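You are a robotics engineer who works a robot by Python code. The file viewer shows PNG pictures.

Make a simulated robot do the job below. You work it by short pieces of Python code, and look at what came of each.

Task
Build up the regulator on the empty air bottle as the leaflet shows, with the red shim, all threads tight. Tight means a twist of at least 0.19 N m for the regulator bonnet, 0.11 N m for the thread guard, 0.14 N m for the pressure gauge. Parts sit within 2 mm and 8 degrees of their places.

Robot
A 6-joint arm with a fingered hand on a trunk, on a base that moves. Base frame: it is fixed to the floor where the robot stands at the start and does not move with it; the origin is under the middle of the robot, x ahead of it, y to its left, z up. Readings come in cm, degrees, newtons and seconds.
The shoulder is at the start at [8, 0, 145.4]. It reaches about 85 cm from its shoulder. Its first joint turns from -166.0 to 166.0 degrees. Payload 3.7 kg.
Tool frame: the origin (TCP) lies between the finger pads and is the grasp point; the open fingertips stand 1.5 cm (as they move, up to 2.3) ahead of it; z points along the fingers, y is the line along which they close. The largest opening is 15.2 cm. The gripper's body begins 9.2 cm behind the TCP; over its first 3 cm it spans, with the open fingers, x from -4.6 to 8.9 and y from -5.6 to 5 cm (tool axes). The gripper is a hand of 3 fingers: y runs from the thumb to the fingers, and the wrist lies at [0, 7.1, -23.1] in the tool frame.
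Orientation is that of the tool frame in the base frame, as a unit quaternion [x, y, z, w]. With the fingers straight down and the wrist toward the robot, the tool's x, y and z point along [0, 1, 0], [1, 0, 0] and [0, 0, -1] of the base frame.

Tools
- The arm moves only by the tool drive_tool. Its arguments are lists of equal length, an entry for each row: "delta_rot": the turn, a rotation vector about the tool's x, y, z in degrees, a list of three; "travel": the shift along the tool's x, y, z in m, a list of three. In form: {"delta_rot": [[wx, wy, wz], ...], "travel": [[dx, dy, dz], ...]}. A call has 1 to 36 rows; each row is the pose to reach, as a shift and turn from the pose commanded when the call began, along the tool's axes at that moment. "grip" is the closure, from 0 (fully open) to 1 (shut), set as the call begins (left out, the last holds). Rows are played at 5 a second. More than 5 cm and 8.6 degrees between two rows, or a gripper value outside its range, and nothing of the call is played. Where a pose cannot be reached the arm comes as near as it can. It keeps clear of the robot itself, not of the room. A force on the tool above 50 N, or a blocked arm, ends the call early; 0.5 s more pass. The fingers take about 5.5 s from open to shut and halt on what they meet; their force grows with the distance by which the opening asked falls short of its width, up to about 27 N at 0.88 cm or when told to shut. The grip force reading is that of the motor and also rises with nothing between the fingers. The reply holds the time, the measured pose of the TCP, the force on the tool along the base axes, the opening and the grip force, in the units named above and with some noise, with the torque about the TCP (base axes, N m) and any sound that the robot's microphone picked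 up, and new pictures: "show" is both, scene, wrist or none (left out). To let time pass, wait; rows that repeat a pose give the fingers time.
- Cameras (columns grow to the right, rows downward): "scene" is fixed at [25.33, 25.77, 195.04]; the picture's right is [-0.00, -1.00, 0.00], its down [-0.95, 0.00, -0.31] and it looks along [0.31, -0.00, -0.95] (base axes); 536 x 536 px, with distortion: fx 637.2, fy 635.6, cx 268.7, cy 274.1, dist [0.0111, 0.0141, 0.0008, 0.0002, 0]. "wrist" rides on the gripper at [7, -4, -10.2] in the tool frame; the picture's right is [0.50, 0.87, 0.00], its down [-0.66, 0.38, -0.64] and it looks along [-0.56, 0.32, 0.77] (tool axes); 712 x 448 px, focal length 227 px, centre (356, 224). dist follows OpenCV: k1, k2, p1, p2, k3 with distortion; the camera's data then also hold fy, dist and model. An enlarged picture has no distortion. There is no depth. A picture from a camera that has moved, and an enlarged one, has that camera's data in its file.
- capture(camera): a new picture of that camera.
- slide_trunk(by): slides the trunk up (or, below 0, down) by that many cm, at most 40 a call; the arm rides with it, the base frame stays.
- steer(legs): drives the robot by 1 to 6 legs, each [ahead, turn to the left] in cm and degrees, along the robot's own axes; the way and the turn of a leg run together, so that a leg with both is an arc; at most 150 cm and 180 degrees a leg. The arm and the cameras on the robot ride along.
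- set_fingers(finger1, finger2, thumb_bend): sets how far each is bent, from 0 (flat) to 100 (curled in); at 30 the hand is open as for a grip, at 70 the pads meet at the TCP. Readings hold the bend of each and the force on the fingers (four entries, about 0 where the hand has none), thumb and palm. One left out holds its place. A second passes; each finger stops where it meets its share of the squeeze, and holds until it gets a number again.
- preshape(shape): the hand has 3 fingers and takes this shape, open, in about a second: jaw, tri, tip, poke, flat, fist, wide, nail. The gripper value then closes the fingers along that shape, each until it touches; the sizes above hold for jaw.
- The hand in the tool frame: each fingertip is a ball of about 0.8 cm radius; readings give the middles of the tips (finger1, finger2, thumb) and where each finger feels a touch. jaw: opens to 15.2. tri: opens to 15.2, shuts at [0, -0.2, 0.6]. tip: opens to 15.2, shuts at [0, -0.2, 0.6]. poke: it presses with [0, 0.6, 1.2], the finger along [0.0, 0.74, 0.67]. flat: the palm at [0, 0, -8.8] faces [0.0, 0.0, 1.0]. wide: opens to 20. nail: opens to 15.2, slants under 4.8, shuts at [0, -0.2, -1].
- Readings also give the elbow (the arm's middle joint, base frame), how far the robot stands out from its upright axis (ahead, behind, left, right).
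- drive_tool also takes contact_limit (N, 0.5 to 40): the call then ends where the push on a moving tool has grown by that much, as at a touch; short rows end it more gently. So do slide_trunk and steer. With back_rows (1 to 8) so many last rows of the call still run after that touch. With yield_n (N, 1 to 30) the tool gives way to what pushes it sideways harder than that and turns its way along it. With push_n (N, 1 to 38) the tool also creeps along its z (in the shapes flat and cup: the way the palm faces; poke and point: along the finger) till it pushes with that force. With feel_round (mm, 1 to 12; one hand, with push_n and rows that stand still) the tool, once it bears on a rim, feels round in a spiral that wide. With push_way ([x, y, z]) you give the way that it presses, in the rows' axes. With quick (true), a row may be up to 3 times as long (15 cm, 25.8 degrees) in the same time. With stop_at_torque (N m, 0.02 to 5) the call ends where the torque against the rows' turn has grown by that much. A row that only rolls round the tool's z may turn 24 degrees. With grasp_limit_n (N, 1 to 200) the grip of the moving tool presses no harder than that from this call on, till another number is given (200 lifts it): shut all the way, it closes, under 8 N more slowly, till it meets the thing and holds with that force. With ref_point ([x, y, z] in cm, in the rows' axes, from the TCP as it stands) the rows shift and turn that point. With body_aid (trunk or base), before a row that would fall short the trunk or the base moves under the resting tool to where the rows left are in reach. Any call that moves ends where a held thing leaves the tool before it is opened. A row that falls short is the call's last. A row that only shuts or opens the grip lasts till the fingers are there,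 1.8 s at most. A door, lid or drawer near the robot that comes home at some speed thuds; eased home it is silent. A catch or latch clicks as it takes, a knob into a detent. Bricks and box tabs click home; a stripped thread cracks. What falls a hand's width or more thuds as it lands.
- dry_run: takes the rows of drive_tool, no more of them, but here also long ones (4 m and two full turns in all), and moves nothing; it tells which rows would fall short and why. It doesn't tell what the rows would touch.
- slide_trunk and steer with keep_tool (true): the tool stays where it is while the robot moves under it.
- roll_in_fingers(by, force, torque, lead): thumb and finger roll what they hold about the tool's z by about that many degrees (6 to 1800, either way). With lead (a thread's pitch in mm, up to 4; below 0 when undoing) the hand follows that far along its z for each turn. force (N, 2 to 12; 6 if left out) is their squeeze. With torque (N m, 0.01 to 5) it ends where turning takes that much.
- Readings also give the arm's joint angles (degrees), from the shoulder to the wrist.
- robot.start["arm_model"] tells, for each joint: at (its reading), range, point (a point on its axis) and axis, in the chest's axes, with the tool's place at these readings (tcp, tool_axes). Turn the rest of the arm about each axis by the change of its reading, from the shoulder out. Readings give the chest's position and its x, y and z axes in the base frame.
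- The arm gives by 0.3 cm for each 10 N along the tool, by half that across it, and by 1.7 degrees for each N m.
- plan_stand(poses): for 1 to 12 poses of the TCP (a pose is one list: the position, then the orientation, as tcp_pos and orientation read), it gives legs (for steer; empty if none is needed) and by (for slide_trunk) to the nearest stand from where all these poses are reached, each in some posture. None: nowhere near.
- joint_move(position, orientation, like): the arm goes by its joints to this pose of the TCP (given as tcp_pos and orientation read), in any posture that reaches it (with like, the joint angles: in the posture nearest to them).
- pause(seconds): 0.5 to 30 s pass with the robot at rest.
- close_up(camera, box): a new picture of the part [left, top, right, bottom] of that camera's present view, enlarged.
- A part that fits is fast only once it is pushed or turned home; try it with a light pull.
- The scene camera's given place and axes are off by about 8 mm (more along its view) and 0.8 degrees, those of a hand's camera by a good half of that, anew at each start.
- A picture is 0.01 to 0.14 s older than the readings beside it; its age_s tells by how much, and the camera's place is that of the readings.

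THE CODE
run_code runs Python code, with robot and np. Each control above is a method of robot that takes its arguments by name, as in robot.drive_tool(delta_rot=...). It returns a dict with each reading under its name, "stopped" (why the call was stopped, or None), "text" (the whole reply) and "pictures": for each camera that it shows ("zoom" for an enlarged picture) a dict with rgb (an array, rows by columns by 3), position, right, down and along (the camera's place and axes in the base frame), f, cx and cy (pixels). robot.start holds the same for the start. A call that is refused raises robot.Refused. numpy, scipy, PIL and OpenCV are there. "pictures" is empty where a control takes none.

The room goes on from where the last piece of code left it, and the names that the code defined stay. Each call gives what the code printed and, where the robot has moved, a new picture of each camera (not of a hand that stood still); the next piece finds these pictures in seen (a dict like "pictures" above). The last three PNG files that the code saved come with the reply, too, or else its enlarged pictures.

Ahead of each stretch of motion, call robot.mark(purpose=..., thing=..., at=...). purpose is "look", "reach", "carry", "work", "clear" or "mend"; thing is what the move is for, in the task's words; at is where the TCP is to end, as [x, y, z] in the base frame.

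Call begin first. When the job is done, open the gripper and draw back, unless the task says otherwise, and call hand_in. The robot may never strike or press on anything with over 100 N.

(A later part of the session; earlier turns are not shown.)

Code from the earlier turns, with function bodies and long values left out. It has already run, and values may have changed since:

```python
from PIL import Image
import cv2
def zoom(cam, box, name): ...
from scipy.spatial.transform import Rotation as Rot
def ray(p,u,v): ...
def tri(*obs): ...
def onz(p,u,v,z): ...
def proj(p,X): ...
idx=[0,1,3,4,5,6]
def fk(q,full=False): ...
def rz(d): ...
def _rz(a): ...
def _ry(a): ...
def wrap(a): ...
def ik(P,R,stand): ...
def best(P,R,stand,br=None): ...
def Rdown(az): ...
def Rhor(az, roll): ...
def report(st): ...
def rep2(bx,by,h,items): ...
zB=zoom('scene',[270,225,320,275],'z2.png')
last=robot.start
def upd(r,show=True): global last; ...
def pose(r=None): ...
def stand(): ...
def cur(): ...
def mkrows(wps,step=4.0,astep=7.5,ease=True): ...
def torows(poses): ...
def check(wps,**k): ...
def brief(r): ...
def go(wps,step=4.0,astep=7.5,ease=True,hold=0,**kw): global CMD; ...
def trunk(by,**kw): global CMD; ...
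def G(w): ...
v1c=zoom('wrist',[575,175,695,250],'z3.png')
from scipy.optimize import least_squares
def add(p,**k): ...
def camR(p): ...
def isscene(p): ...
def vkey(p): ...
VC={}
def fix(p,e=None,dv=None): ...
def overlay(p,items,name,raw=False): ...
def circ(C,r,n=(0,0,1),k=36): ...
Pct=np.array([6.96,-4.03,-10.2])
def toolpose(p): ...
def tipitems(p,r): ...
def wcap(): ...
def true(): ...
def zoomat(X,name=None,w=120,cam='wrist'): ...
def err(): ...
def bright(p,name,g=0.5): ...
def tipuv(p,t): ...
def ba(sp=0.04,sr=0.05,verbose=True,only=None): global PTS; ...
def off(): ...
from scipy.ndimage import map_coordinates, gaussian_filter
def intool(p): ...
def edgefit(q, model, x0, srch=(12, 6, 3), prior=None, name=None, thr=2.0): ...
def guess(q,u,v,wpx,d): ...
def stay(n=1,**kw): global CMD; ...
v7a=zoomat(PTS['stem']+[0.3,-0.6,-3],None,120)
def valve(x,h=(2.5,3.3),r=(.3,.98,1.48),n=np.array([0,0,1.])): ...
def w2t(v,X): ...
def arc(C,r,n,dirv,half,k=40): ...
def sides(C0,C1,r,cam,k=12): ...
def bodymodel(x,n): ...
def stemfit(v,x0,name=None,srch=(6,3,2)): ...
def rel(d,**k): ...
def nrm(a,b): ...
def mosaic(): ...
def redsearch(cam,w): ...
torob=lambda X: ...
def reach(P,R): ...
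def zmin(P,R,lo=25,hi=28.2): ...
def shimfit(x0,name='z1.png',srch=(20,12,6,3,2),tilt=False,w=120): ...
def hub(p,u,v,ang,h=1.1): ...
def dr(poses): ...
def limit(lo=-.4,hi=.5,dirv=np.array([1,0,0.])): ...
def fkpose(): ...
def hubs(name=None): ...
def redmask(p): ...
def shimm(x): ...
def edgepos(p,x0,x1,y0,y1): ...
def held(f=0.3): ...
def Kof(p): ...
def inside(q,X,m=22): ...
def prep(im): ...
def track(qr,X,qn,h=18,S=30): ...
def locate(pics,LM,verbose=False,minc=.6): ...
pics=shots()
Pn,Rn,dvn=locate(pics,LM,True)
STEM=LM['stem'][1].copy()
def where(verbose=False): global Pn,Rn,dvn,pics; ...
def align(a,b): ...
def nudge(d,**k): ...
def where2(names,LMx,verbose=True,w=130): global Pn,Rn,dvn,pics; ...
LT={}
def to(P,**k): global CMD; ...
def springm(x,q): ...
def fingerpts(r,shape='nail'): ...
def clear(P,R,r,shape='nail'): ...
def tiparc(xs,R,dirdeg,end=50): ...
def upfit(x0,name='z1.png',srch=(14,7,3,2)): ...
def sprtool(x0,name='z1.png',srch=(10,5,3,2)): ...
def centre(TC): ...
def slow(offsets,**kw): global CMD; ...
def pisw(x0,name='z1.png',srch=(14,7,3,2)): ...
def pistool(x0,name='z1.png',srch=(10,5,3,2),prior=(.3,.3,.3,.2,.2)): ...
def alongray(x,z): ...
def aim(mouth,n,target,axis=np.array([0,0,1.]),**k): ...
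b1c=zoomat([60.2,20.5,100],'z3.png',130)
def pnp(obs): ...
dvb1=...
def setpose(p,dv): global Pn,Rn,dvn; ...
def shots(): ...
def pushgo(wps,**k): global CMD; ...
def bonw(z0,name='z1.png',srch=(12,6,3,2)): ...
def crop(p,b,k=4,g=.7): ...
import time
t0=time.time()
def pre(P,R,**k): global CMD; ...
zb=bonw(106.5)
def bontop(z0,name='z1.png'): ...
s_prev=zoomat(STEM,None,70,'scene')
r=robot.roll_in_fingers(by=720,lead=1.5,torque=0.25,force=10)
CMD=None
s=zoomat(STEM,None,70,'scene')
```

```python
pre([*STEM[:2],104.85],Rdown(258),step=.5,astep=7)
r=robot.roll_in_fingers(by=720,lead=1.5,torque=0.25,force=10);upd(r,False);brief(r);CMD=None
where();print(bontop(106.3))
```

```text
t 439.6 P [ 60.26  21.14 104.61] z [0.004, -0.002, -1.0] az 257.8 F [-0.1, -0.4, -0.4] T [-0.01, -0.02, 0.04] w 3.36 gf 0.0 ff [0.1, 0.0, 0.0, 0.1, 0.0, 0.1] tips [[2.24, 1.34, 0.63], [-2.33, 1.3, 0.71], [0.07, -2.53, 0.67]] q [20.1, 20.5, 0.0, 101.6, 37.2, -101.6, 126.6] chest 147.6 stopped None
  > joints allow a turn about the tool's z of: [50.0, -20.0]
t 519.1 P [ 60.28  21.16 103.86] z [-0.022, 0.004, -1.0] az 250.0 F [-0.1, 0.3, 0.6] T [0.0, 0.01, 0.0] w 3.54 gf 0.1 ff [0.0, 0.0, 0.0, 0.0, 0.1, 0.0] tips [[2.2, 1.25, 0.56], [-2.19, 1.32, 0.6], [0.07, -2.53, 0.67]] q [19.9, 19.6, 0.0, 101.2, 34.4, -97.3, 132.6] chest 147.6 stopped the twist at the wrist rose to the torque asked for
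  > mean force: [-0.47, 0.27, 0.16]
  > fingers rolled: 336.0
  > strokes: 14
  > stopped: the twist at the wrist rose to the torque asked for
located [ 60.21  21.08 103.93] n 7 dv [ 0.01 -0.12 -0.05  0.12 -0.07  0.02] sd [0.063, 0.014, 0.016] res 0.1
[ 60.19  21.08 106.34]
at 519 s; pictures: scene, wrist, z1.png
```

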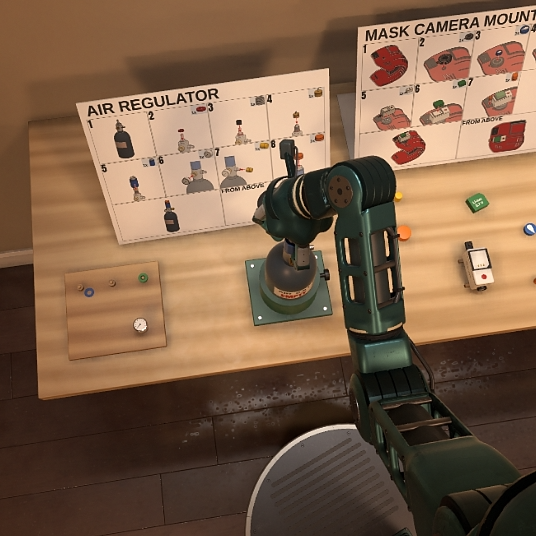

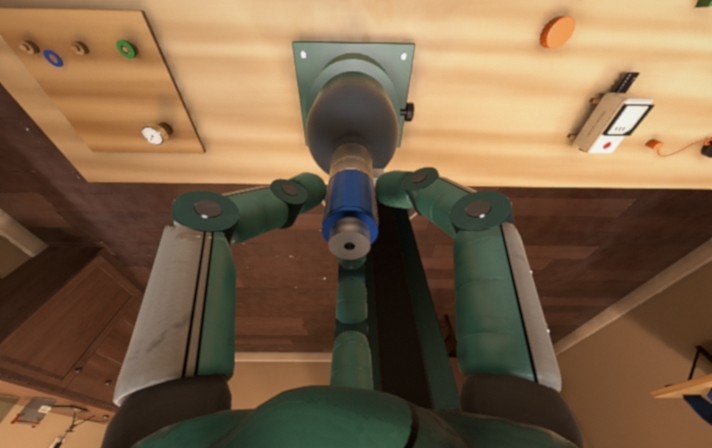

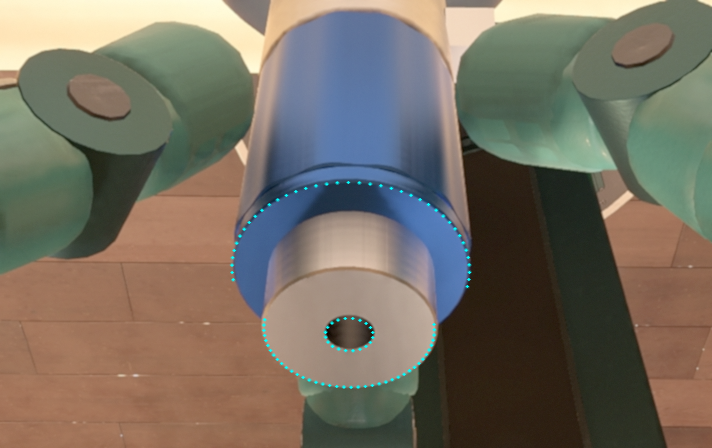

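```python
v=zoomat(STEM+[0,0,-2.5],None,110);bright(v,'z3.png',.7)
aa=np.array([np.cos(np.radians(9)),np.sin(np.radians(9)),0]);ll=np.array([-aa[1],aa[0],0]);AXY=np.array([*STEM[:2],0])
qB=fix(zB);qB['cx']+=261-proj(qB,STEM)[0];qB['cy']+=152.5-proj(qB,STEM)[1];print(proj(fix(zB),STEM))
q1=fix(v1c,None,VC[vkey(v1c)]);qb=fix(b1c,None,dvb1)
def boss(x,q,full):
    c=AXY-aa*x[0]+[0,0,x[1]];d=q['position']-c
    m=sides(c+aa*.1,c+aa*.6,x[2],q['position'],6)
    return m+([circ(c,x[2]-.02,aa,40),circ(c,x[3],aa,30)] if full else [arc(c,x[2],aa,d,80,30)])
def multifit(qs,models,x0,srch=(8,4,2),name=None):
    x=np.array(x0,float)
    for S in srch:
        D=[]
        for q,model in zip(qs,models):
            im=gaussian_filter(255*(q['rgb']/255.)**.7,(1,1,0))
            L=[proj(q,c) for c in model(x)];uv=np.vstack(L);t=np.vstack([np.gradient(l,axis=0) for l in L]);n=np.c_[t[:,1],-t[:,0]];n/=np.linalg.norm(n,axis=1)[:,None]
            s=np.arange(-S,S+.01,.25);pp=uv[:,None]+s[None,:,None]*n[:,None]
            v=np.stack([map_coordinates(im[...,c],[pp[...,1],pp[...,0]],order=1,mode='nearest') for c in range(3)],-1)
            g=gaussian_filter(np.linalg.norm(np.gradient(v,.25,axis=1),axis=-1),(0,2));k=(g*np.exp(-.5*(s/S/1.2)**2)).argmax(1)
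            D.append((uv+s[k][:,None]*n,n,g[np.arange(len(k)),k]>2))
        res=lambda x:np.concatenate([(((np.vstack([proj(q,c) for c in m(x)])-e)*n).sum(1))[ok] for q,m,(e,n,ok) in zip(qs,models,D)])
        so=least_squares(res,x,loss='cauchy');x=so.x
    if name:
        ims=[]
        for q,m in zip(qs,models):
            uv=np.vstack([proj(q,c) for c in m(x)]);c=(uv.max(0)+uv.min(0))/2;k=300/(np.ptp(uv,axis=0).max()+30)
            o=cv2.warpAffine((255*(q['rgb']/255.)**.6).astype(np.uint8),np.array([[k,0,190-k*c[0]],[0,k,190-k*c[1]]]),(380,380),flags=cv2.INTER_CUBIC)
            for u,v in (uv-c)*k+190: cv2.circle(o,(int(u*8),int(v*8)),8,(0,255,255),-1,cv2.LINE_AA,3)
            ims.append(o)
        Image.fromarray(np.hstack(ims)).save(name)
    return x,float(np.median(np.abs(so.fun)))
xb=multifit([qB,q1,qb],[lambda x:boss(x,qB,1),lambda x:boss(x,q1,0),lambda x:boss(x,qb,0)],[2.3,99.7,.9,.5],name='z1.png');print(xb)
q7=fix(v7a,None,VC[vkey(v7a)])
def nip(x,q):
    c=AXY-ll*x[0]+aa*x[3]+[0,0,x[1]];return sides(c+ll*.15,c+ll*.8,x[2],q['position'],8)+[arc(c,x[2]-.08,ll,q['position']-c,70,14)]
xn=multifit([qB,q7],[lambda x:nip(x,qB),lambda x:nip(x,q7)],[3.3,99.66,.39,0],name='z2.png');print(xn)
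```

```text
[260.3  151.75]
(array([ 2.36, 99.68,  0.89,  0.51]), 0.5172283722935858)
(array([ 3.33, 99.66,  0.39, -0.  ]), 0.034566715963332856)
at 519 s; pictures: z3.png, z1.png, z2.png
```

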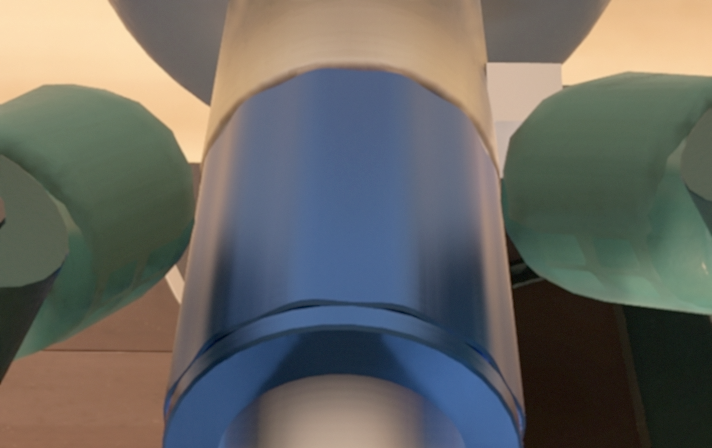

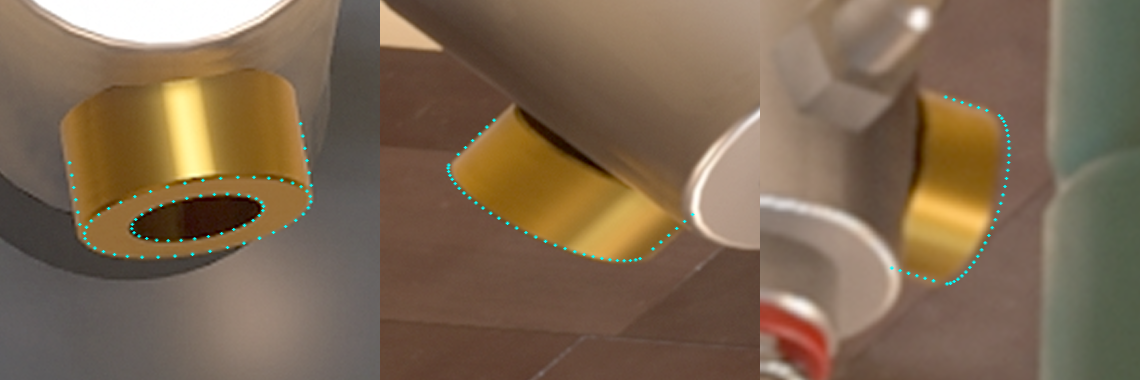

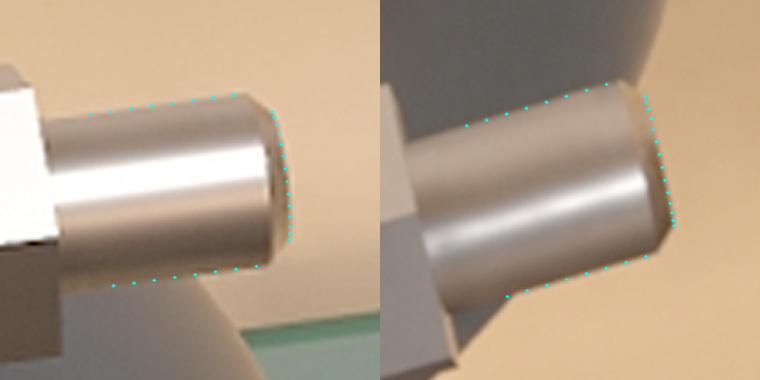

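```python
PORT=AXY-aa*2.35+[0,0,99.67];NIP=AXY-ll*3.33+[0,0,99.66];GA=PTS['gauge'].copy()
stH=(*stand()[:3],147.4)
for dd in (2.2,4.5):
    print([(r,int(best(PORT-aa*dd,Rhor(9,r),stH,(1,1))[0])) for r in range(-180,150,15)])
keepC=CMD
def showpath(start,wps,st,**k):
    global CMD
    c=CMD;CMD=start;ps=mkrows(wps,**k);CMD=c
    for p,R in ps:
        m,q,_=best(p,R,st,(1,1));print(p,int(m),None if q is None else np.round(q[idx]).astype(int).tolist())
start=(np.array([*GA[:2],104.]),Rdown(300))
wG=[((53,39,104),Rhor(20,10)@Rot.from_euler('x',25,degrees=True).as_matrix()),((53,30,101.5),Rhor(9,-50)),(PORT-aa*5.5,Rhor(9,-150))]
showpath(start,wG,stH,step=3,astep=8)
print(best([*GA[:2],82],Rdown(300),(*stH[:3],127),(1,1)))
```

```text
[(-180, 4), (-165, 17), (-150, 22), (-135, 22), (-120, 23), (-105, 26), (-90, 29), (-75, 34), (-60, 40), (-45, 47), (-30, 47), (-15, 45), (0, 44), (15, 43), (30, 42), (45, 43), (60, 43), (75, 45), (90, 46), (105, 32), (120, 19), (135, 5)]
[(-180, 7), (-165, 20), (-150, 20), (-135, 19), (-120, 19), (-105, 21), (-90, 25), (-75, 29), (-60, 35), (-45, 43), (-30, 44), (-15, 42), (0, 41), (15, 39), (30, 39), (45, 39), (60, 40), (75, 41), (90, 43), (105, 32), (120, 18), (135, 3)]
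[ 51.86  47.78 104.  ] 18 [-15, 36, 73, 37, -96, 110]
[ 51.96  47.01 104.  ] 15 [-16, 34, 78, 33, -99, 105]
[ 52.06  46.24 104.  ] 13 [-18, 31, 83, 29, -101, 100]
[ 52.16  45.47 104.  ] 11 [-19, 29, 87, 25, -103, 94]
[ 52.26  44.7  104.  ] 10 [-20, 26, 92, 21, -104, 88]
[ 52.36  43.93 104.  ] 10 [-21, 23, 96, 16, -105, 81]
[ 52.46  43.16 104.  ] 10 [-23, 19, 100, 12, -104, 74]
[ 52.56  42.39 104.  ] 11 [-23, 16, 103, 8, -103, 67]
[ 52.66  41.63 104.  ] 14 [-24, 12, 106, 4, -101, 60]
[ 52.76  40.86 104.  ] 17 [-24, 8, 109, 1, -98, 52]
[ 52.86  40.09 104.  ] 21 [-24, 4, 111, -2, -94, 45]
[ 52.96  39.32 104.  ] 26 [-23, 1, 113, -5, -88, 37]
[ 53.    38.34 103.82] 28 [-25, -1, 113, -10, -86, 34]
[ 53.    37.21 103.5 ] 28 [-27, -2, 111, -19, -87, 34]
[ 53.    36.08 103.19] 27 [-30, -3, 109, -27, -87, 35]
[ 53.    34.96 102.88] 27 [-33, -4, 106, -34, -87, 35]
[ 53.    33.83 102.56] 27 [-35, -4, 103, -42, -88, 36]
[ 53.    32.7  102.25] 27 [-36, -5, 99, -49, -88, 37]
[ 53.    31.58 101.94] 26 [-38, -5, 94, -56, -88, 39]
[ 53.    30.45 101.62] 26 [-39, -5, 89, -63, -89, 40]
[ 52.97  29.51 101.41] 24 [-39, -5, 86, -68, -91, 38]
[ 52.93  28.7  101.27] 22 [-39, -5, 84, -72, -93, 34]
[ 52.88  27.89 101.12] 20 [-39, -5, 81, -76, -95, 30]
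[ 52.84  27.08 100.97] 18 [-38, -5, 79, -81, -96, 26]
[ 52.79  26.27 100.83] 17 [-38, -5, 76, -85, -98, 22]
[ 52.75  25.45 100.68] 16 [-37, -6, 74, -90, -99, 18]
[ 52.7   24.64 100.53] 15 [-36, -6, 71, -95, -99, 14]
[ 52.66  23.83 100.39] 15 [-35, -7, 69, -100, -100, 10]
[ 52.61  23.02 100.24] 15 [-34, -7, 67, -105, -100, 6]
[ 52.57  22.21 100.09] 15 [-32, -8, 65, -111, -100, 2]
[52.52 21.4  99.95] 16 [-29, -8, 63, -117, -99, -1]
[52.48 20.59 99.8 ] 17 [-26, -9, 61, -123, -98, -5]
[52.45 20.1  99.71] 18 [-24, -10, 60, -128, -97, -7]
[52.44 19.86 99.67] 18 [-23, -10, 60, -130, -96, -8]
(np.float64(22.532807267613066), array([-14.19,  36.71,   0.  ,  68.14,  38.57, -92.47, 110.37]), (1, 1))
at 519 s; pictures: none, as the robot has not moved
```

```python
robot.mark(purpose='reach',thing='pressure gauge',at=[51.8,48.2,82])
CMD=(Pn.copy(),Rn.copy())
wps=[(np.array([*STEM[:2],106.5]),Rdown(250)),(np.array([*STEM[:2],109.2]),Rdown(250)),(np.array([59,26,109.5]),Rdown(256)),(np.array([*GA[:2],107]),Rdown(300))]
check(wps,step=2.2);assert dr(mkrows(wps,step=2.2)).startswith('every')
go(wps,step=2.2,grip=G(3.9));trunk(-22)
where2(['red','blue','peg','green','gauge','sfl','snl'],LT)
v=zoomat(GA-[0,0,.8],None,120);q=fix(v,None,dvn);d=q['position']-GA;n=np.array([0,0,1.])
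print(edgefit(q,lambda x:[arc(GA-n*x[0],x[1],n,-d,85,40),circ(GA,x[2]),arc(GA-n*x[3],x[1],n,d,70,30)],[0,1.28,1.12,1.2],srch=(6,3,2),name='z1.png',prior=np.array([.01,1,1,1])))
```

```text
17 rows; margins [15, 12, 9, 9, 10, 10, 10, 10, 11, 11, 12, 12, 13, 14, 15, 15, 16]
every row is in reach
fingertips at the last pose, as now bent (base frame): [[54.5, 48.2, 106.3], [50.7, 46.0, 106.3], [50.7, 50.4, 106.3]]
t 523.0 P [ 51.94  48.29 106.95] z [-0.002, -0.001, -1.0] az 299.8 F [-0.6, 0.4, -0.2] T [0.06, 0.0, 0.0] w 3.96 gf 0.1 ff [0.0, 0.0, 0.1, 0.1, 0.1, 0.0] tips [[2.43, 1.43, 0.56], [-2.39, 1.42, 0.53], [0.01, -2.74, 0.66]] q [-14.1, 39.1, 0.0, 73.3, 39.1, -98.2, 115.3] chest 147.6 stopped None
  > joints allow a turn about the tool's z of: [60.0, -40.0]
t 526.1 P [51.95 48.31 84.94] z [-0.002, -0.001, -1.0] az 299.7 F [0.0, 0.1, 0.0] T [-0.01, 0.05, 0.0] w 3.96 gf 0.1 ff [0.0, 0.0, 0.1, 0.1, 0.1, 0.0] tips [[2.43, 1.43, 0.56], [-2.39, 1.42, 0.53], [0.01, -2.74, 0.66]] q [-14.1, 39.0, 0.0, 73.5, 39.1, -98.4, 115.5] chest 125.44 stopped None
[('green', 0.74, [0.0, -0.0]), ('gauge', 0.86, [-0.1, 0.0]), ('sfl', 0.88, [-0.2, 0.1]), ('snl', 0.84, [1.9, -0.1])]
located [51.94 48.34 85.17] n 4 dv [-0.07 -0.02  0.17  0.09  0.09 -0.05] sd [0.012, 0.005, 0.009] res 0.07
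 minus cmd [0.13 0.18 0.17] [ 0.12  0.17 -0.23]
(array([0.12, 1.28, 1.11, 1.21]), 0.43386340574902776, 106)
at 526 s; pictures: scene, wrist, z1.png
```

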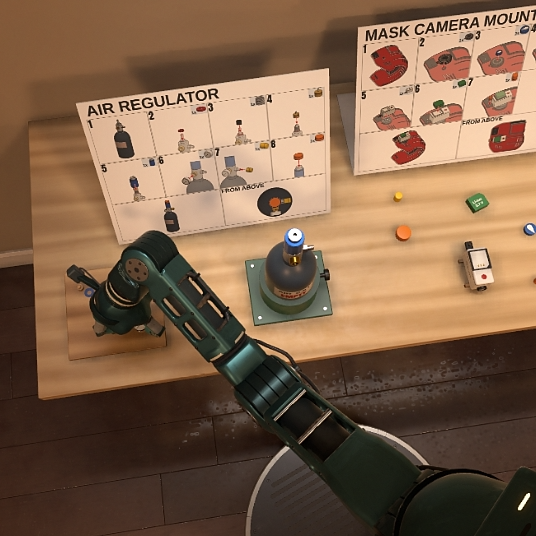

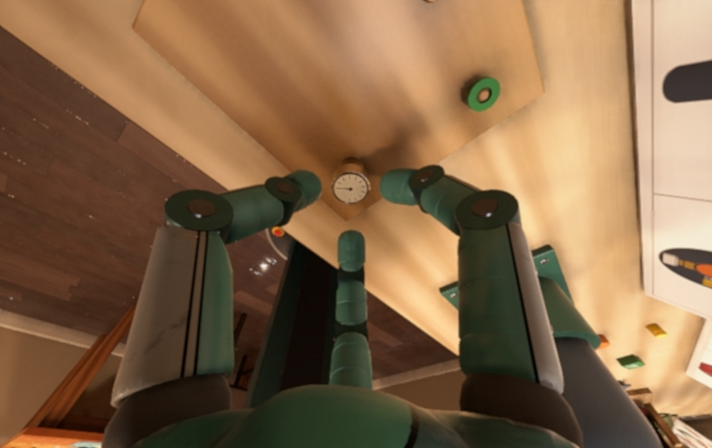

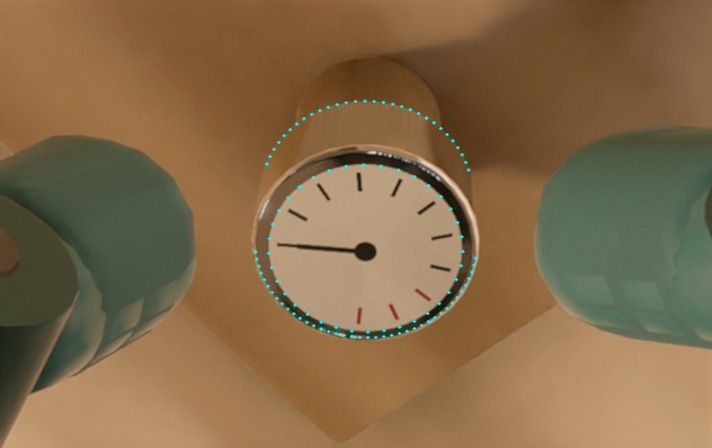

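```python
d=np.array([*(GA-Pn)[:2],0])
slow([d+[0,0,z-Pn[2]] for z in (84.8,84.2,83.5,82.9,82.4,82.1,81.95,81.95)],contact_limit=3)
def gautool(x0,name='z1.png',srch=(12,6,3,2),prior=(.3,.3,.3,.2,.2)):
    P,R=true();v=zoomat(P+R@[0,0,.6],None,120);q=intool(v)
    def m(x):
        n=nrm(*x[3:]);return [circ(x[:3],1.11,n,70),arc(x[:3]-n*1.21,1.28,n,Pct,25,12),circ(x[:3]+n*.01,.125,n,10)]
    return edgefit(q,m,x0,srch=srch,name=name,prior=np.array(prior))
g1=gautool([0,0,-.07,0,0],prior=(.3,.3,.3,.002,.002));print(g1)
if np.abs(g1[0][:2]).max()<.13 and abs(g1[0][2]+.07)<.2:
    stay(4,grip=G(2.1),grasp_limit_n=6);TC=[last.get('touch')]
    g2=gautool(g1[0],'z2.png',srch=(8,4,2));print(g2)
```

```text
t 528.0 P [51.8  48.09 81.69] z [-0.004, -0.001, -1.0] az 299.7 F [-0.5, 0.5, -0.8] T [0.02, 0.01, 0.01] w 3.96 gf 0.1 ff [0.0, 0.0, 0.0, 0.1, 0.0, 0.0] tips [[2.43, 1.43, 0.56], [-2.39, 1.42, 0.53], [0.01, -2.74, 0.66]] q [-14.0, 37.1, 0.0, 69.9, 38.8, -94.1, 111.9] chest 125.44 stopped None
  > joints allow a turn about the tool's z of: [60.0, -70.0]
(array([ 0.13, -0.07, -0.19,  0.  , -0.  ]), 0.0168290791236127, 90)
at 528 s; pictures: scene, wrist, z1.png
```

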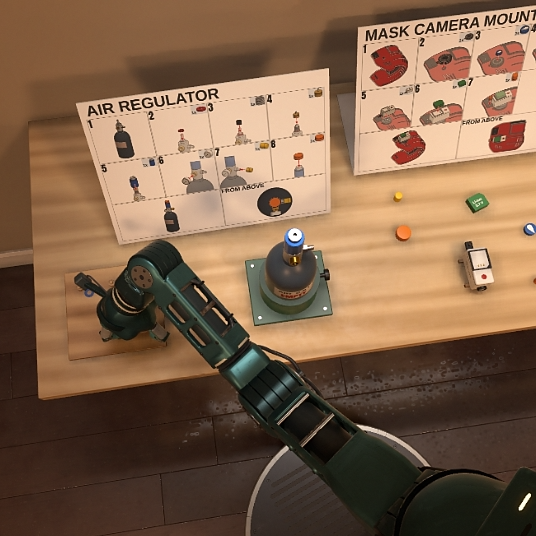

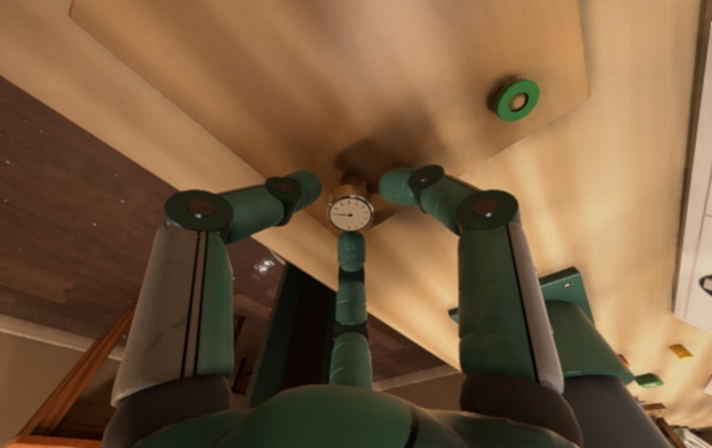

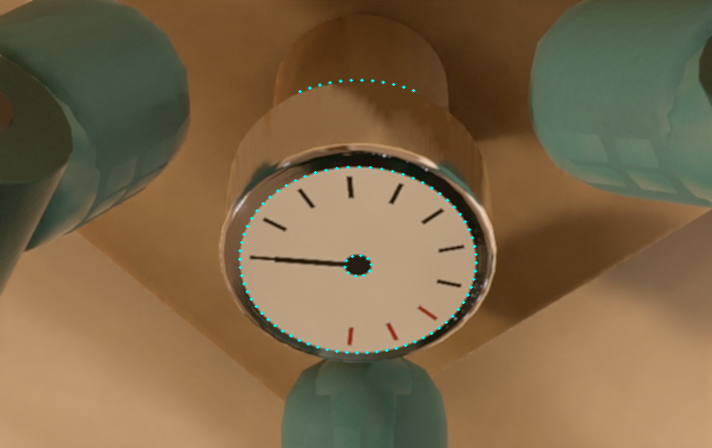

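```python
rel([.07,-.04,-.07],hold=8,grip=G(2.1),grasp_limit_n=6);TC=[last.get('touch')]
g2=gautool([0.05,-.03,-.12,0,0],'z2.png',srch=(10,5,2));print(g2)
```

```text
t 529.9 P [51.87 48.12 81.68] z [-0.002, -0.001, -1.0] az 299.7 F [-0.1, 0.2, 0.2] T [0.02, 0.0, 0.03] w 2.36 gf 5.8 ff [4.8, 4.6, 0.1, 0.0, 4.1, 0.0] tips [[1.6, 0.91, 0.67], [-1.57, 0.96, 0.61], [0.06, -1.94, 0.67]] q [-14.0, 37.3, 0.0, 69.4, 38.8, -93.9, 111.7] chest 125.44 stopped None
  > mean force: [0.07, -0.06, -0.04]
  > touch: [[1.15, 0.61, 0.61], [-1.09, 0.64, 0.6], [0.02, -1.29, 0.58]]
  > joints allow a turn about the tool's z of: [60.0, -60.0]
(array([-0.02, -0.02, -0.21,  0.01,  0.02]), 0.22336287529518883, 91)
at 530 s; pictures: scene, wrist, z2.png
```

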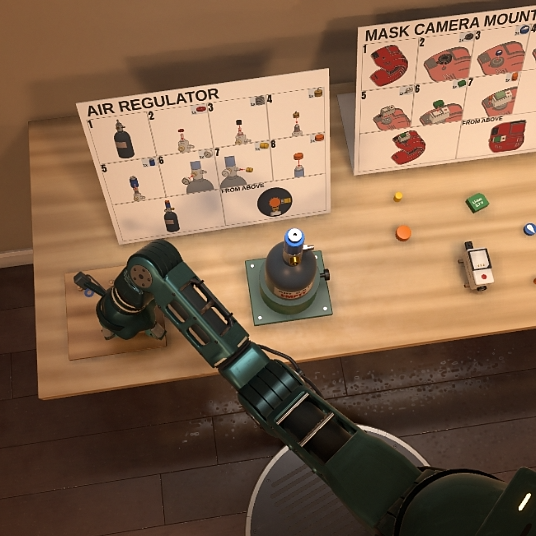

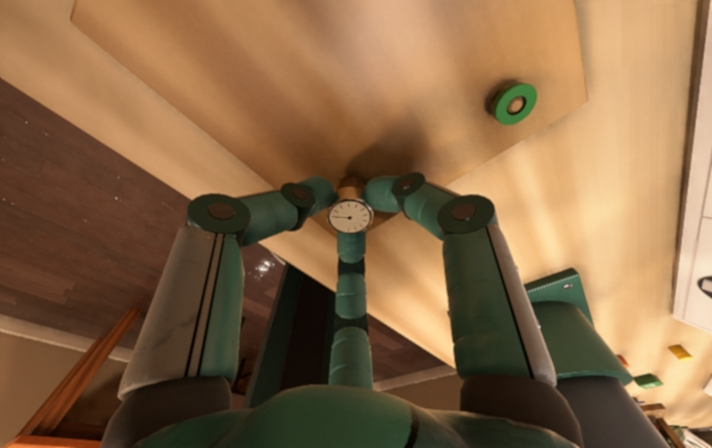

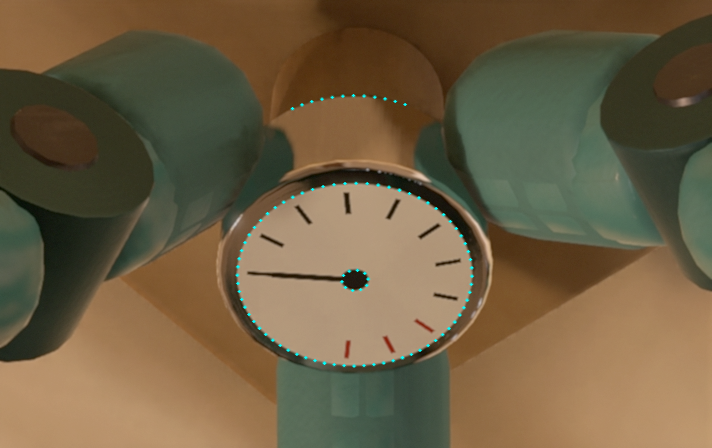

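```python
robot.mark(purpose='carry',thing='pressure gauge',at=[55.9,20.4,99.7])
Pn=true()[0]
slow([[0,0,z] for z in (.15,.35,.6,.9,1.2,1.6,2.0,2.4,2.6)],contact_limit=4);TC.append(last.get('touch'))
g3=gautool(g2[0],'z2.png',srch=(10,5,2));print(g3)
```

```text
t 532.2 P [51.83 48.3  84.39] z [-0.002, -0.001, -1.0] az 299.8 F [0.0, -0.1, 0.0] T [-0.01, -0.02, 0.0] w 2.35 gf 6.3 ff [4.9, 4.7, 0.0, 0.1, 4.0, 0.0] tips [[1.6, 0.91, 0.67], [-1.57, 0.96, 0.61], [0.06, -1.94, 0.67]] q [-14.2, 38.5, 0.0, 73.0, 39.0, -97.6, 114.8] chest 125.44 stopped None
  > touch: [[1.02, 0.62, 0.58], [-1.07, 0.74, 0.61], [-0.02, -1.31, 0.58]]
  > joints allow a turn about the tool's z of: [60.0, -40.0]
(array([-0.02, -0.02, -0.21,  0.01,  0.01]), 0.2725862181520821, 92)
at 532 s; pictures: scene, wrist, z2.png
```

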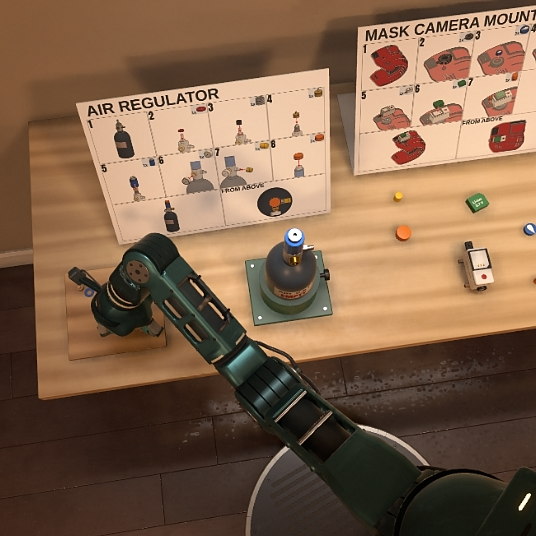

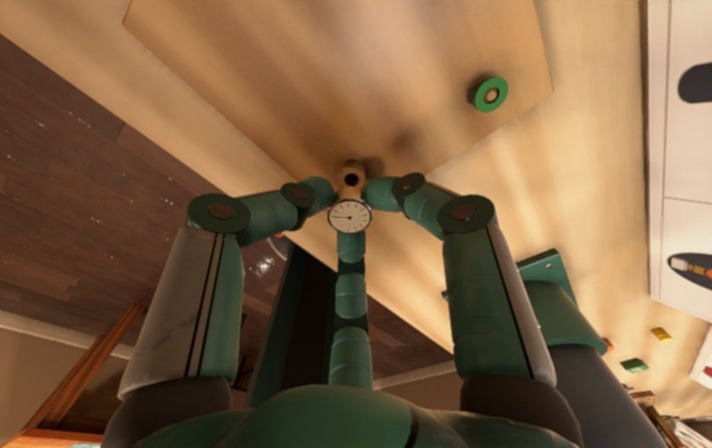

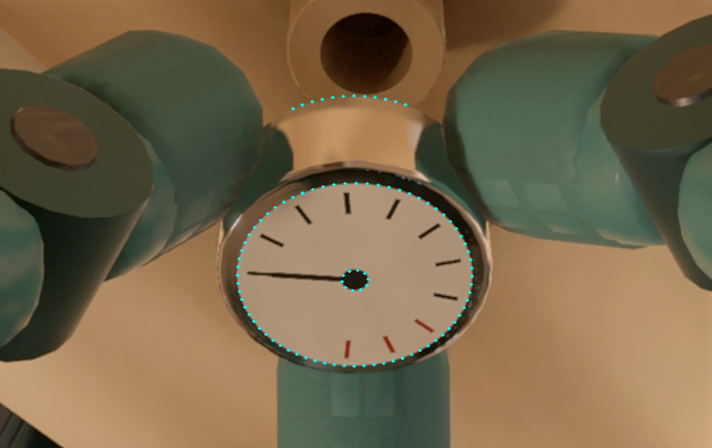

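```python
trunk(22);assert held(1);TC.append(last['touch'])
wG[-1]=(PORT-aa*4.4,Rhor(9,-150))
ps=mkrows(wG,step=3,astep=8);print(len(ps),[int(best(p,R,stand(),(1,1))[0]) for p,R in ps]);t=dr(ps);print(t)
assert t.startswith('every')
go(wG,step=3,astep=8,hold=1);TC.append(last.get('touch'));err()
g4=gautool(g3[0],'z2.png',srch=(10,5,2));print(g4)
v=zoomat(PORT,None,130);bright(v,'z1.png',.7);s=zoomat(PORT-aa*1.5,None,60,'scene');bright(s,'z3.png',.7);
```

```text
t 535.5 P [ 52.1   48.3  106.32] z [-0.004, -0.001, -1.0] az 299.8 F [-0.1, 0.3, -0.4] T [-0.04, 0.0, 0.0] w 2.28 gf 5.6 ff [5.4, 5.4, 0.1, 0.0, 4.1, 0.0] tips [[1.6, 0.91, 0.67], [-1.64, 0.91, 0.62], [0.06, -1.94, 0.67]] q [-14.1, 38.6, 0.0, 73.0, 39.0, -97.6, 114.8] chest 147.6 stopped None
  > touch: [[1.05, 0.61, 0.63], [-1.09, 0.63, 0.63], [-0.02, -1.35, 0.58]]
34 [15, 12, 10, 9, 8, 8, 8, 10, 13, 16, 21, 26, 28, 28, 28, 27, 27, 27, 26, 26, 24, 22, 20, 19, 17, 16, 16, 16, 16, 16, 17, 18, 19, 19]
would fall short: row 29 (row 29: joint 5 at its end (1 is at the shoulder); short by 0.7 cm and 322.0 degrees; another posture of the arm reaches the last pose; with bod
Traceback (most recent call last):
  File "code111", line 4, in <module>
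    assert t.startswith('every')
           ~~~~~~~~~~~~^^^^^^^^^
AssertionError
at 535 s; pictures: scene, wrist
```

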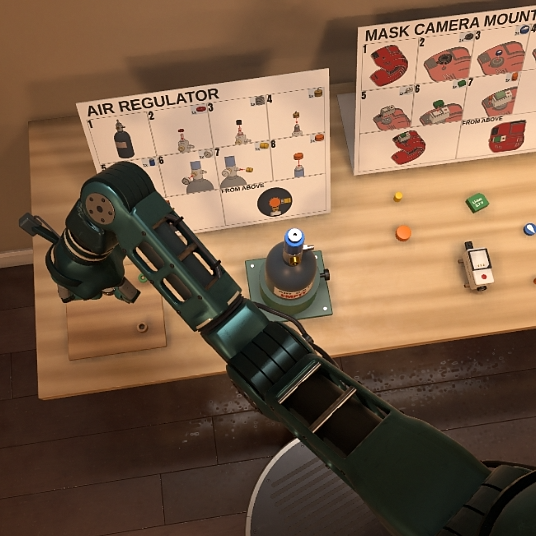

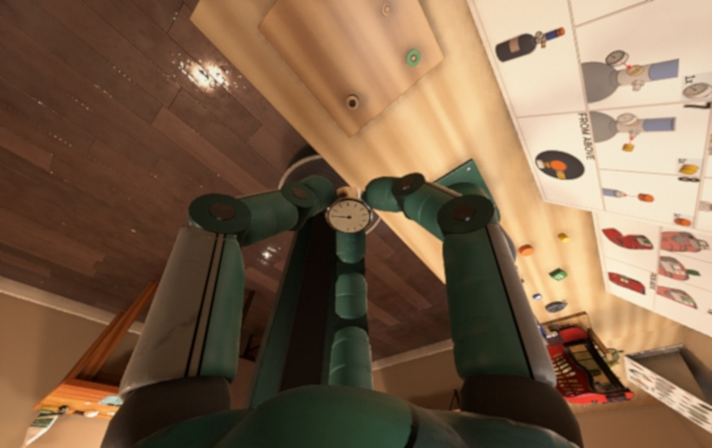

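```python
g4=gautool(g3[0],'z2.png',srch=(12,6,3,2));print(g4)
```

```text
(array([-0.01, -0.06, -0.21,  0.01, -0.01]), 0.23817726617598872, 90)
at 535 s; pictures: z2.png
```

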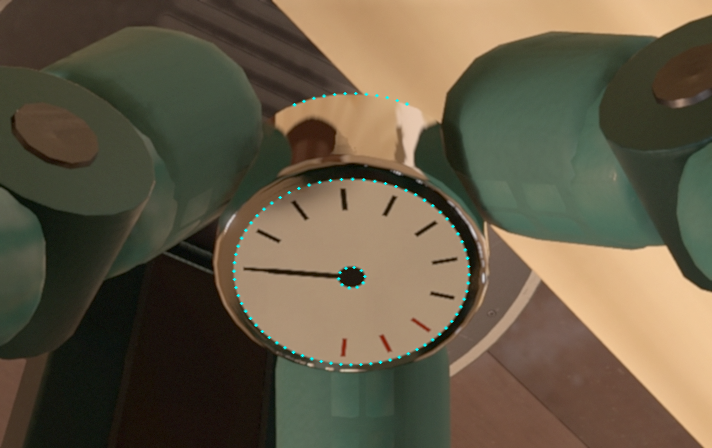

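```python
assert dr(mkrows(wG[:2],step=3,astep=7.5)).startswith('every')
go(wG[:2],step=3,astep=7.5);assert held(1);TC.append(last.get('touch'))
sg=zoomat(CMD[0]+aa*1.5,None,60,'scene');sgP=true();gm=gautool(g4[0],None,srch=(10,5,2));print(gm)
t=dr(mkrows(wG[2:],step=3,astep=7.5));print(t);assert t.startswith('every')
go(wG[2:],step=3,astep=7.5,hold=1);TC.append(last.get('touch'));err()
g5=gautool(gm[0],'z2.png',srch=(10,5,2));print(g5)
v=zoomat(PORT,None,130);bright(v,'z1.png',.7);s=zoomat(PORT-aa*1.5,None,60,'scene')
Image.fromarray((255*(np.hstack([sg['rgb'],s['rgb']])/255.)**.7).astype(np.uint8)).save('z3.png')
```

```text
t 540.6 P [ 53.15  30.3  101.55] z [0.988, 0.154, 0.001] az 98.9 F [-0.2, -0.1, 0.1] T [0.0, 0.01, 0.01] w 2.32 gf 5.6 ff [5.3, 5.2, 0.0, 0.0, 4.7, 0.0] tips [[1.6, 0.91, 0.67], [-1.62, 0.88, 0.47], [0.06, -1.94, 0.67]] q [-38.4, -4.3, 0.0, 86.1, -65.5, -88.7, 41.3] chest 147.6 stopped None
  > touch: [[1.06, 0.59, 0.56], [-1.09, 0.61, 0.58], [0.14, -1.4, 0.6]]
  > joints allow a turn about the tool's z of: [110.0, -170.0]
(array([ 0.  , -0.05, -0.22,  0.03, -0.01]), 0.23722410155787566, 92)
every row is in reach
t 544.3 P [53.59 20.27 99.66] z [0.989, 0.151, -0.001] az 98.7 F [-0.3, -0.4, -0.7] T [0.0, -0.03, 0.0] w 2.36 gf 4.3 ff [3.4, 3.3, 0.0, 0.0, 3.2, 0.0] tips [[1.6, 0.91, 0.67], [-1.74, 0.97, 0.58], [0.06, -1.94, 0.67]] q [-20.7, -7.7, 0.0, 57.0, -130.9, -95.5, -6.5] chest 147.6 stopped None
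  > touch: [[1.11, 0.59, 0.62], [-1.12, 0.75, 0.55], [-0.02, -1.31, 0.64]]
  > joints allow a turn about the tool's z of: [120.0, -30.0]
true [53.54 20.24 99.81] z [0.9885, 0.1509, 0.0004] ('minus cmd', array([0.02, 0.21, 0.14]), array([-0.03, -0.03, -0.32]))
(array([-0.03, -0.03, -0.18,  0.  , -0.02]), 0.2128953159720126, 91)
at 544 s; pictures: scene, wrist, z2.png, z1.png, z3.png
```

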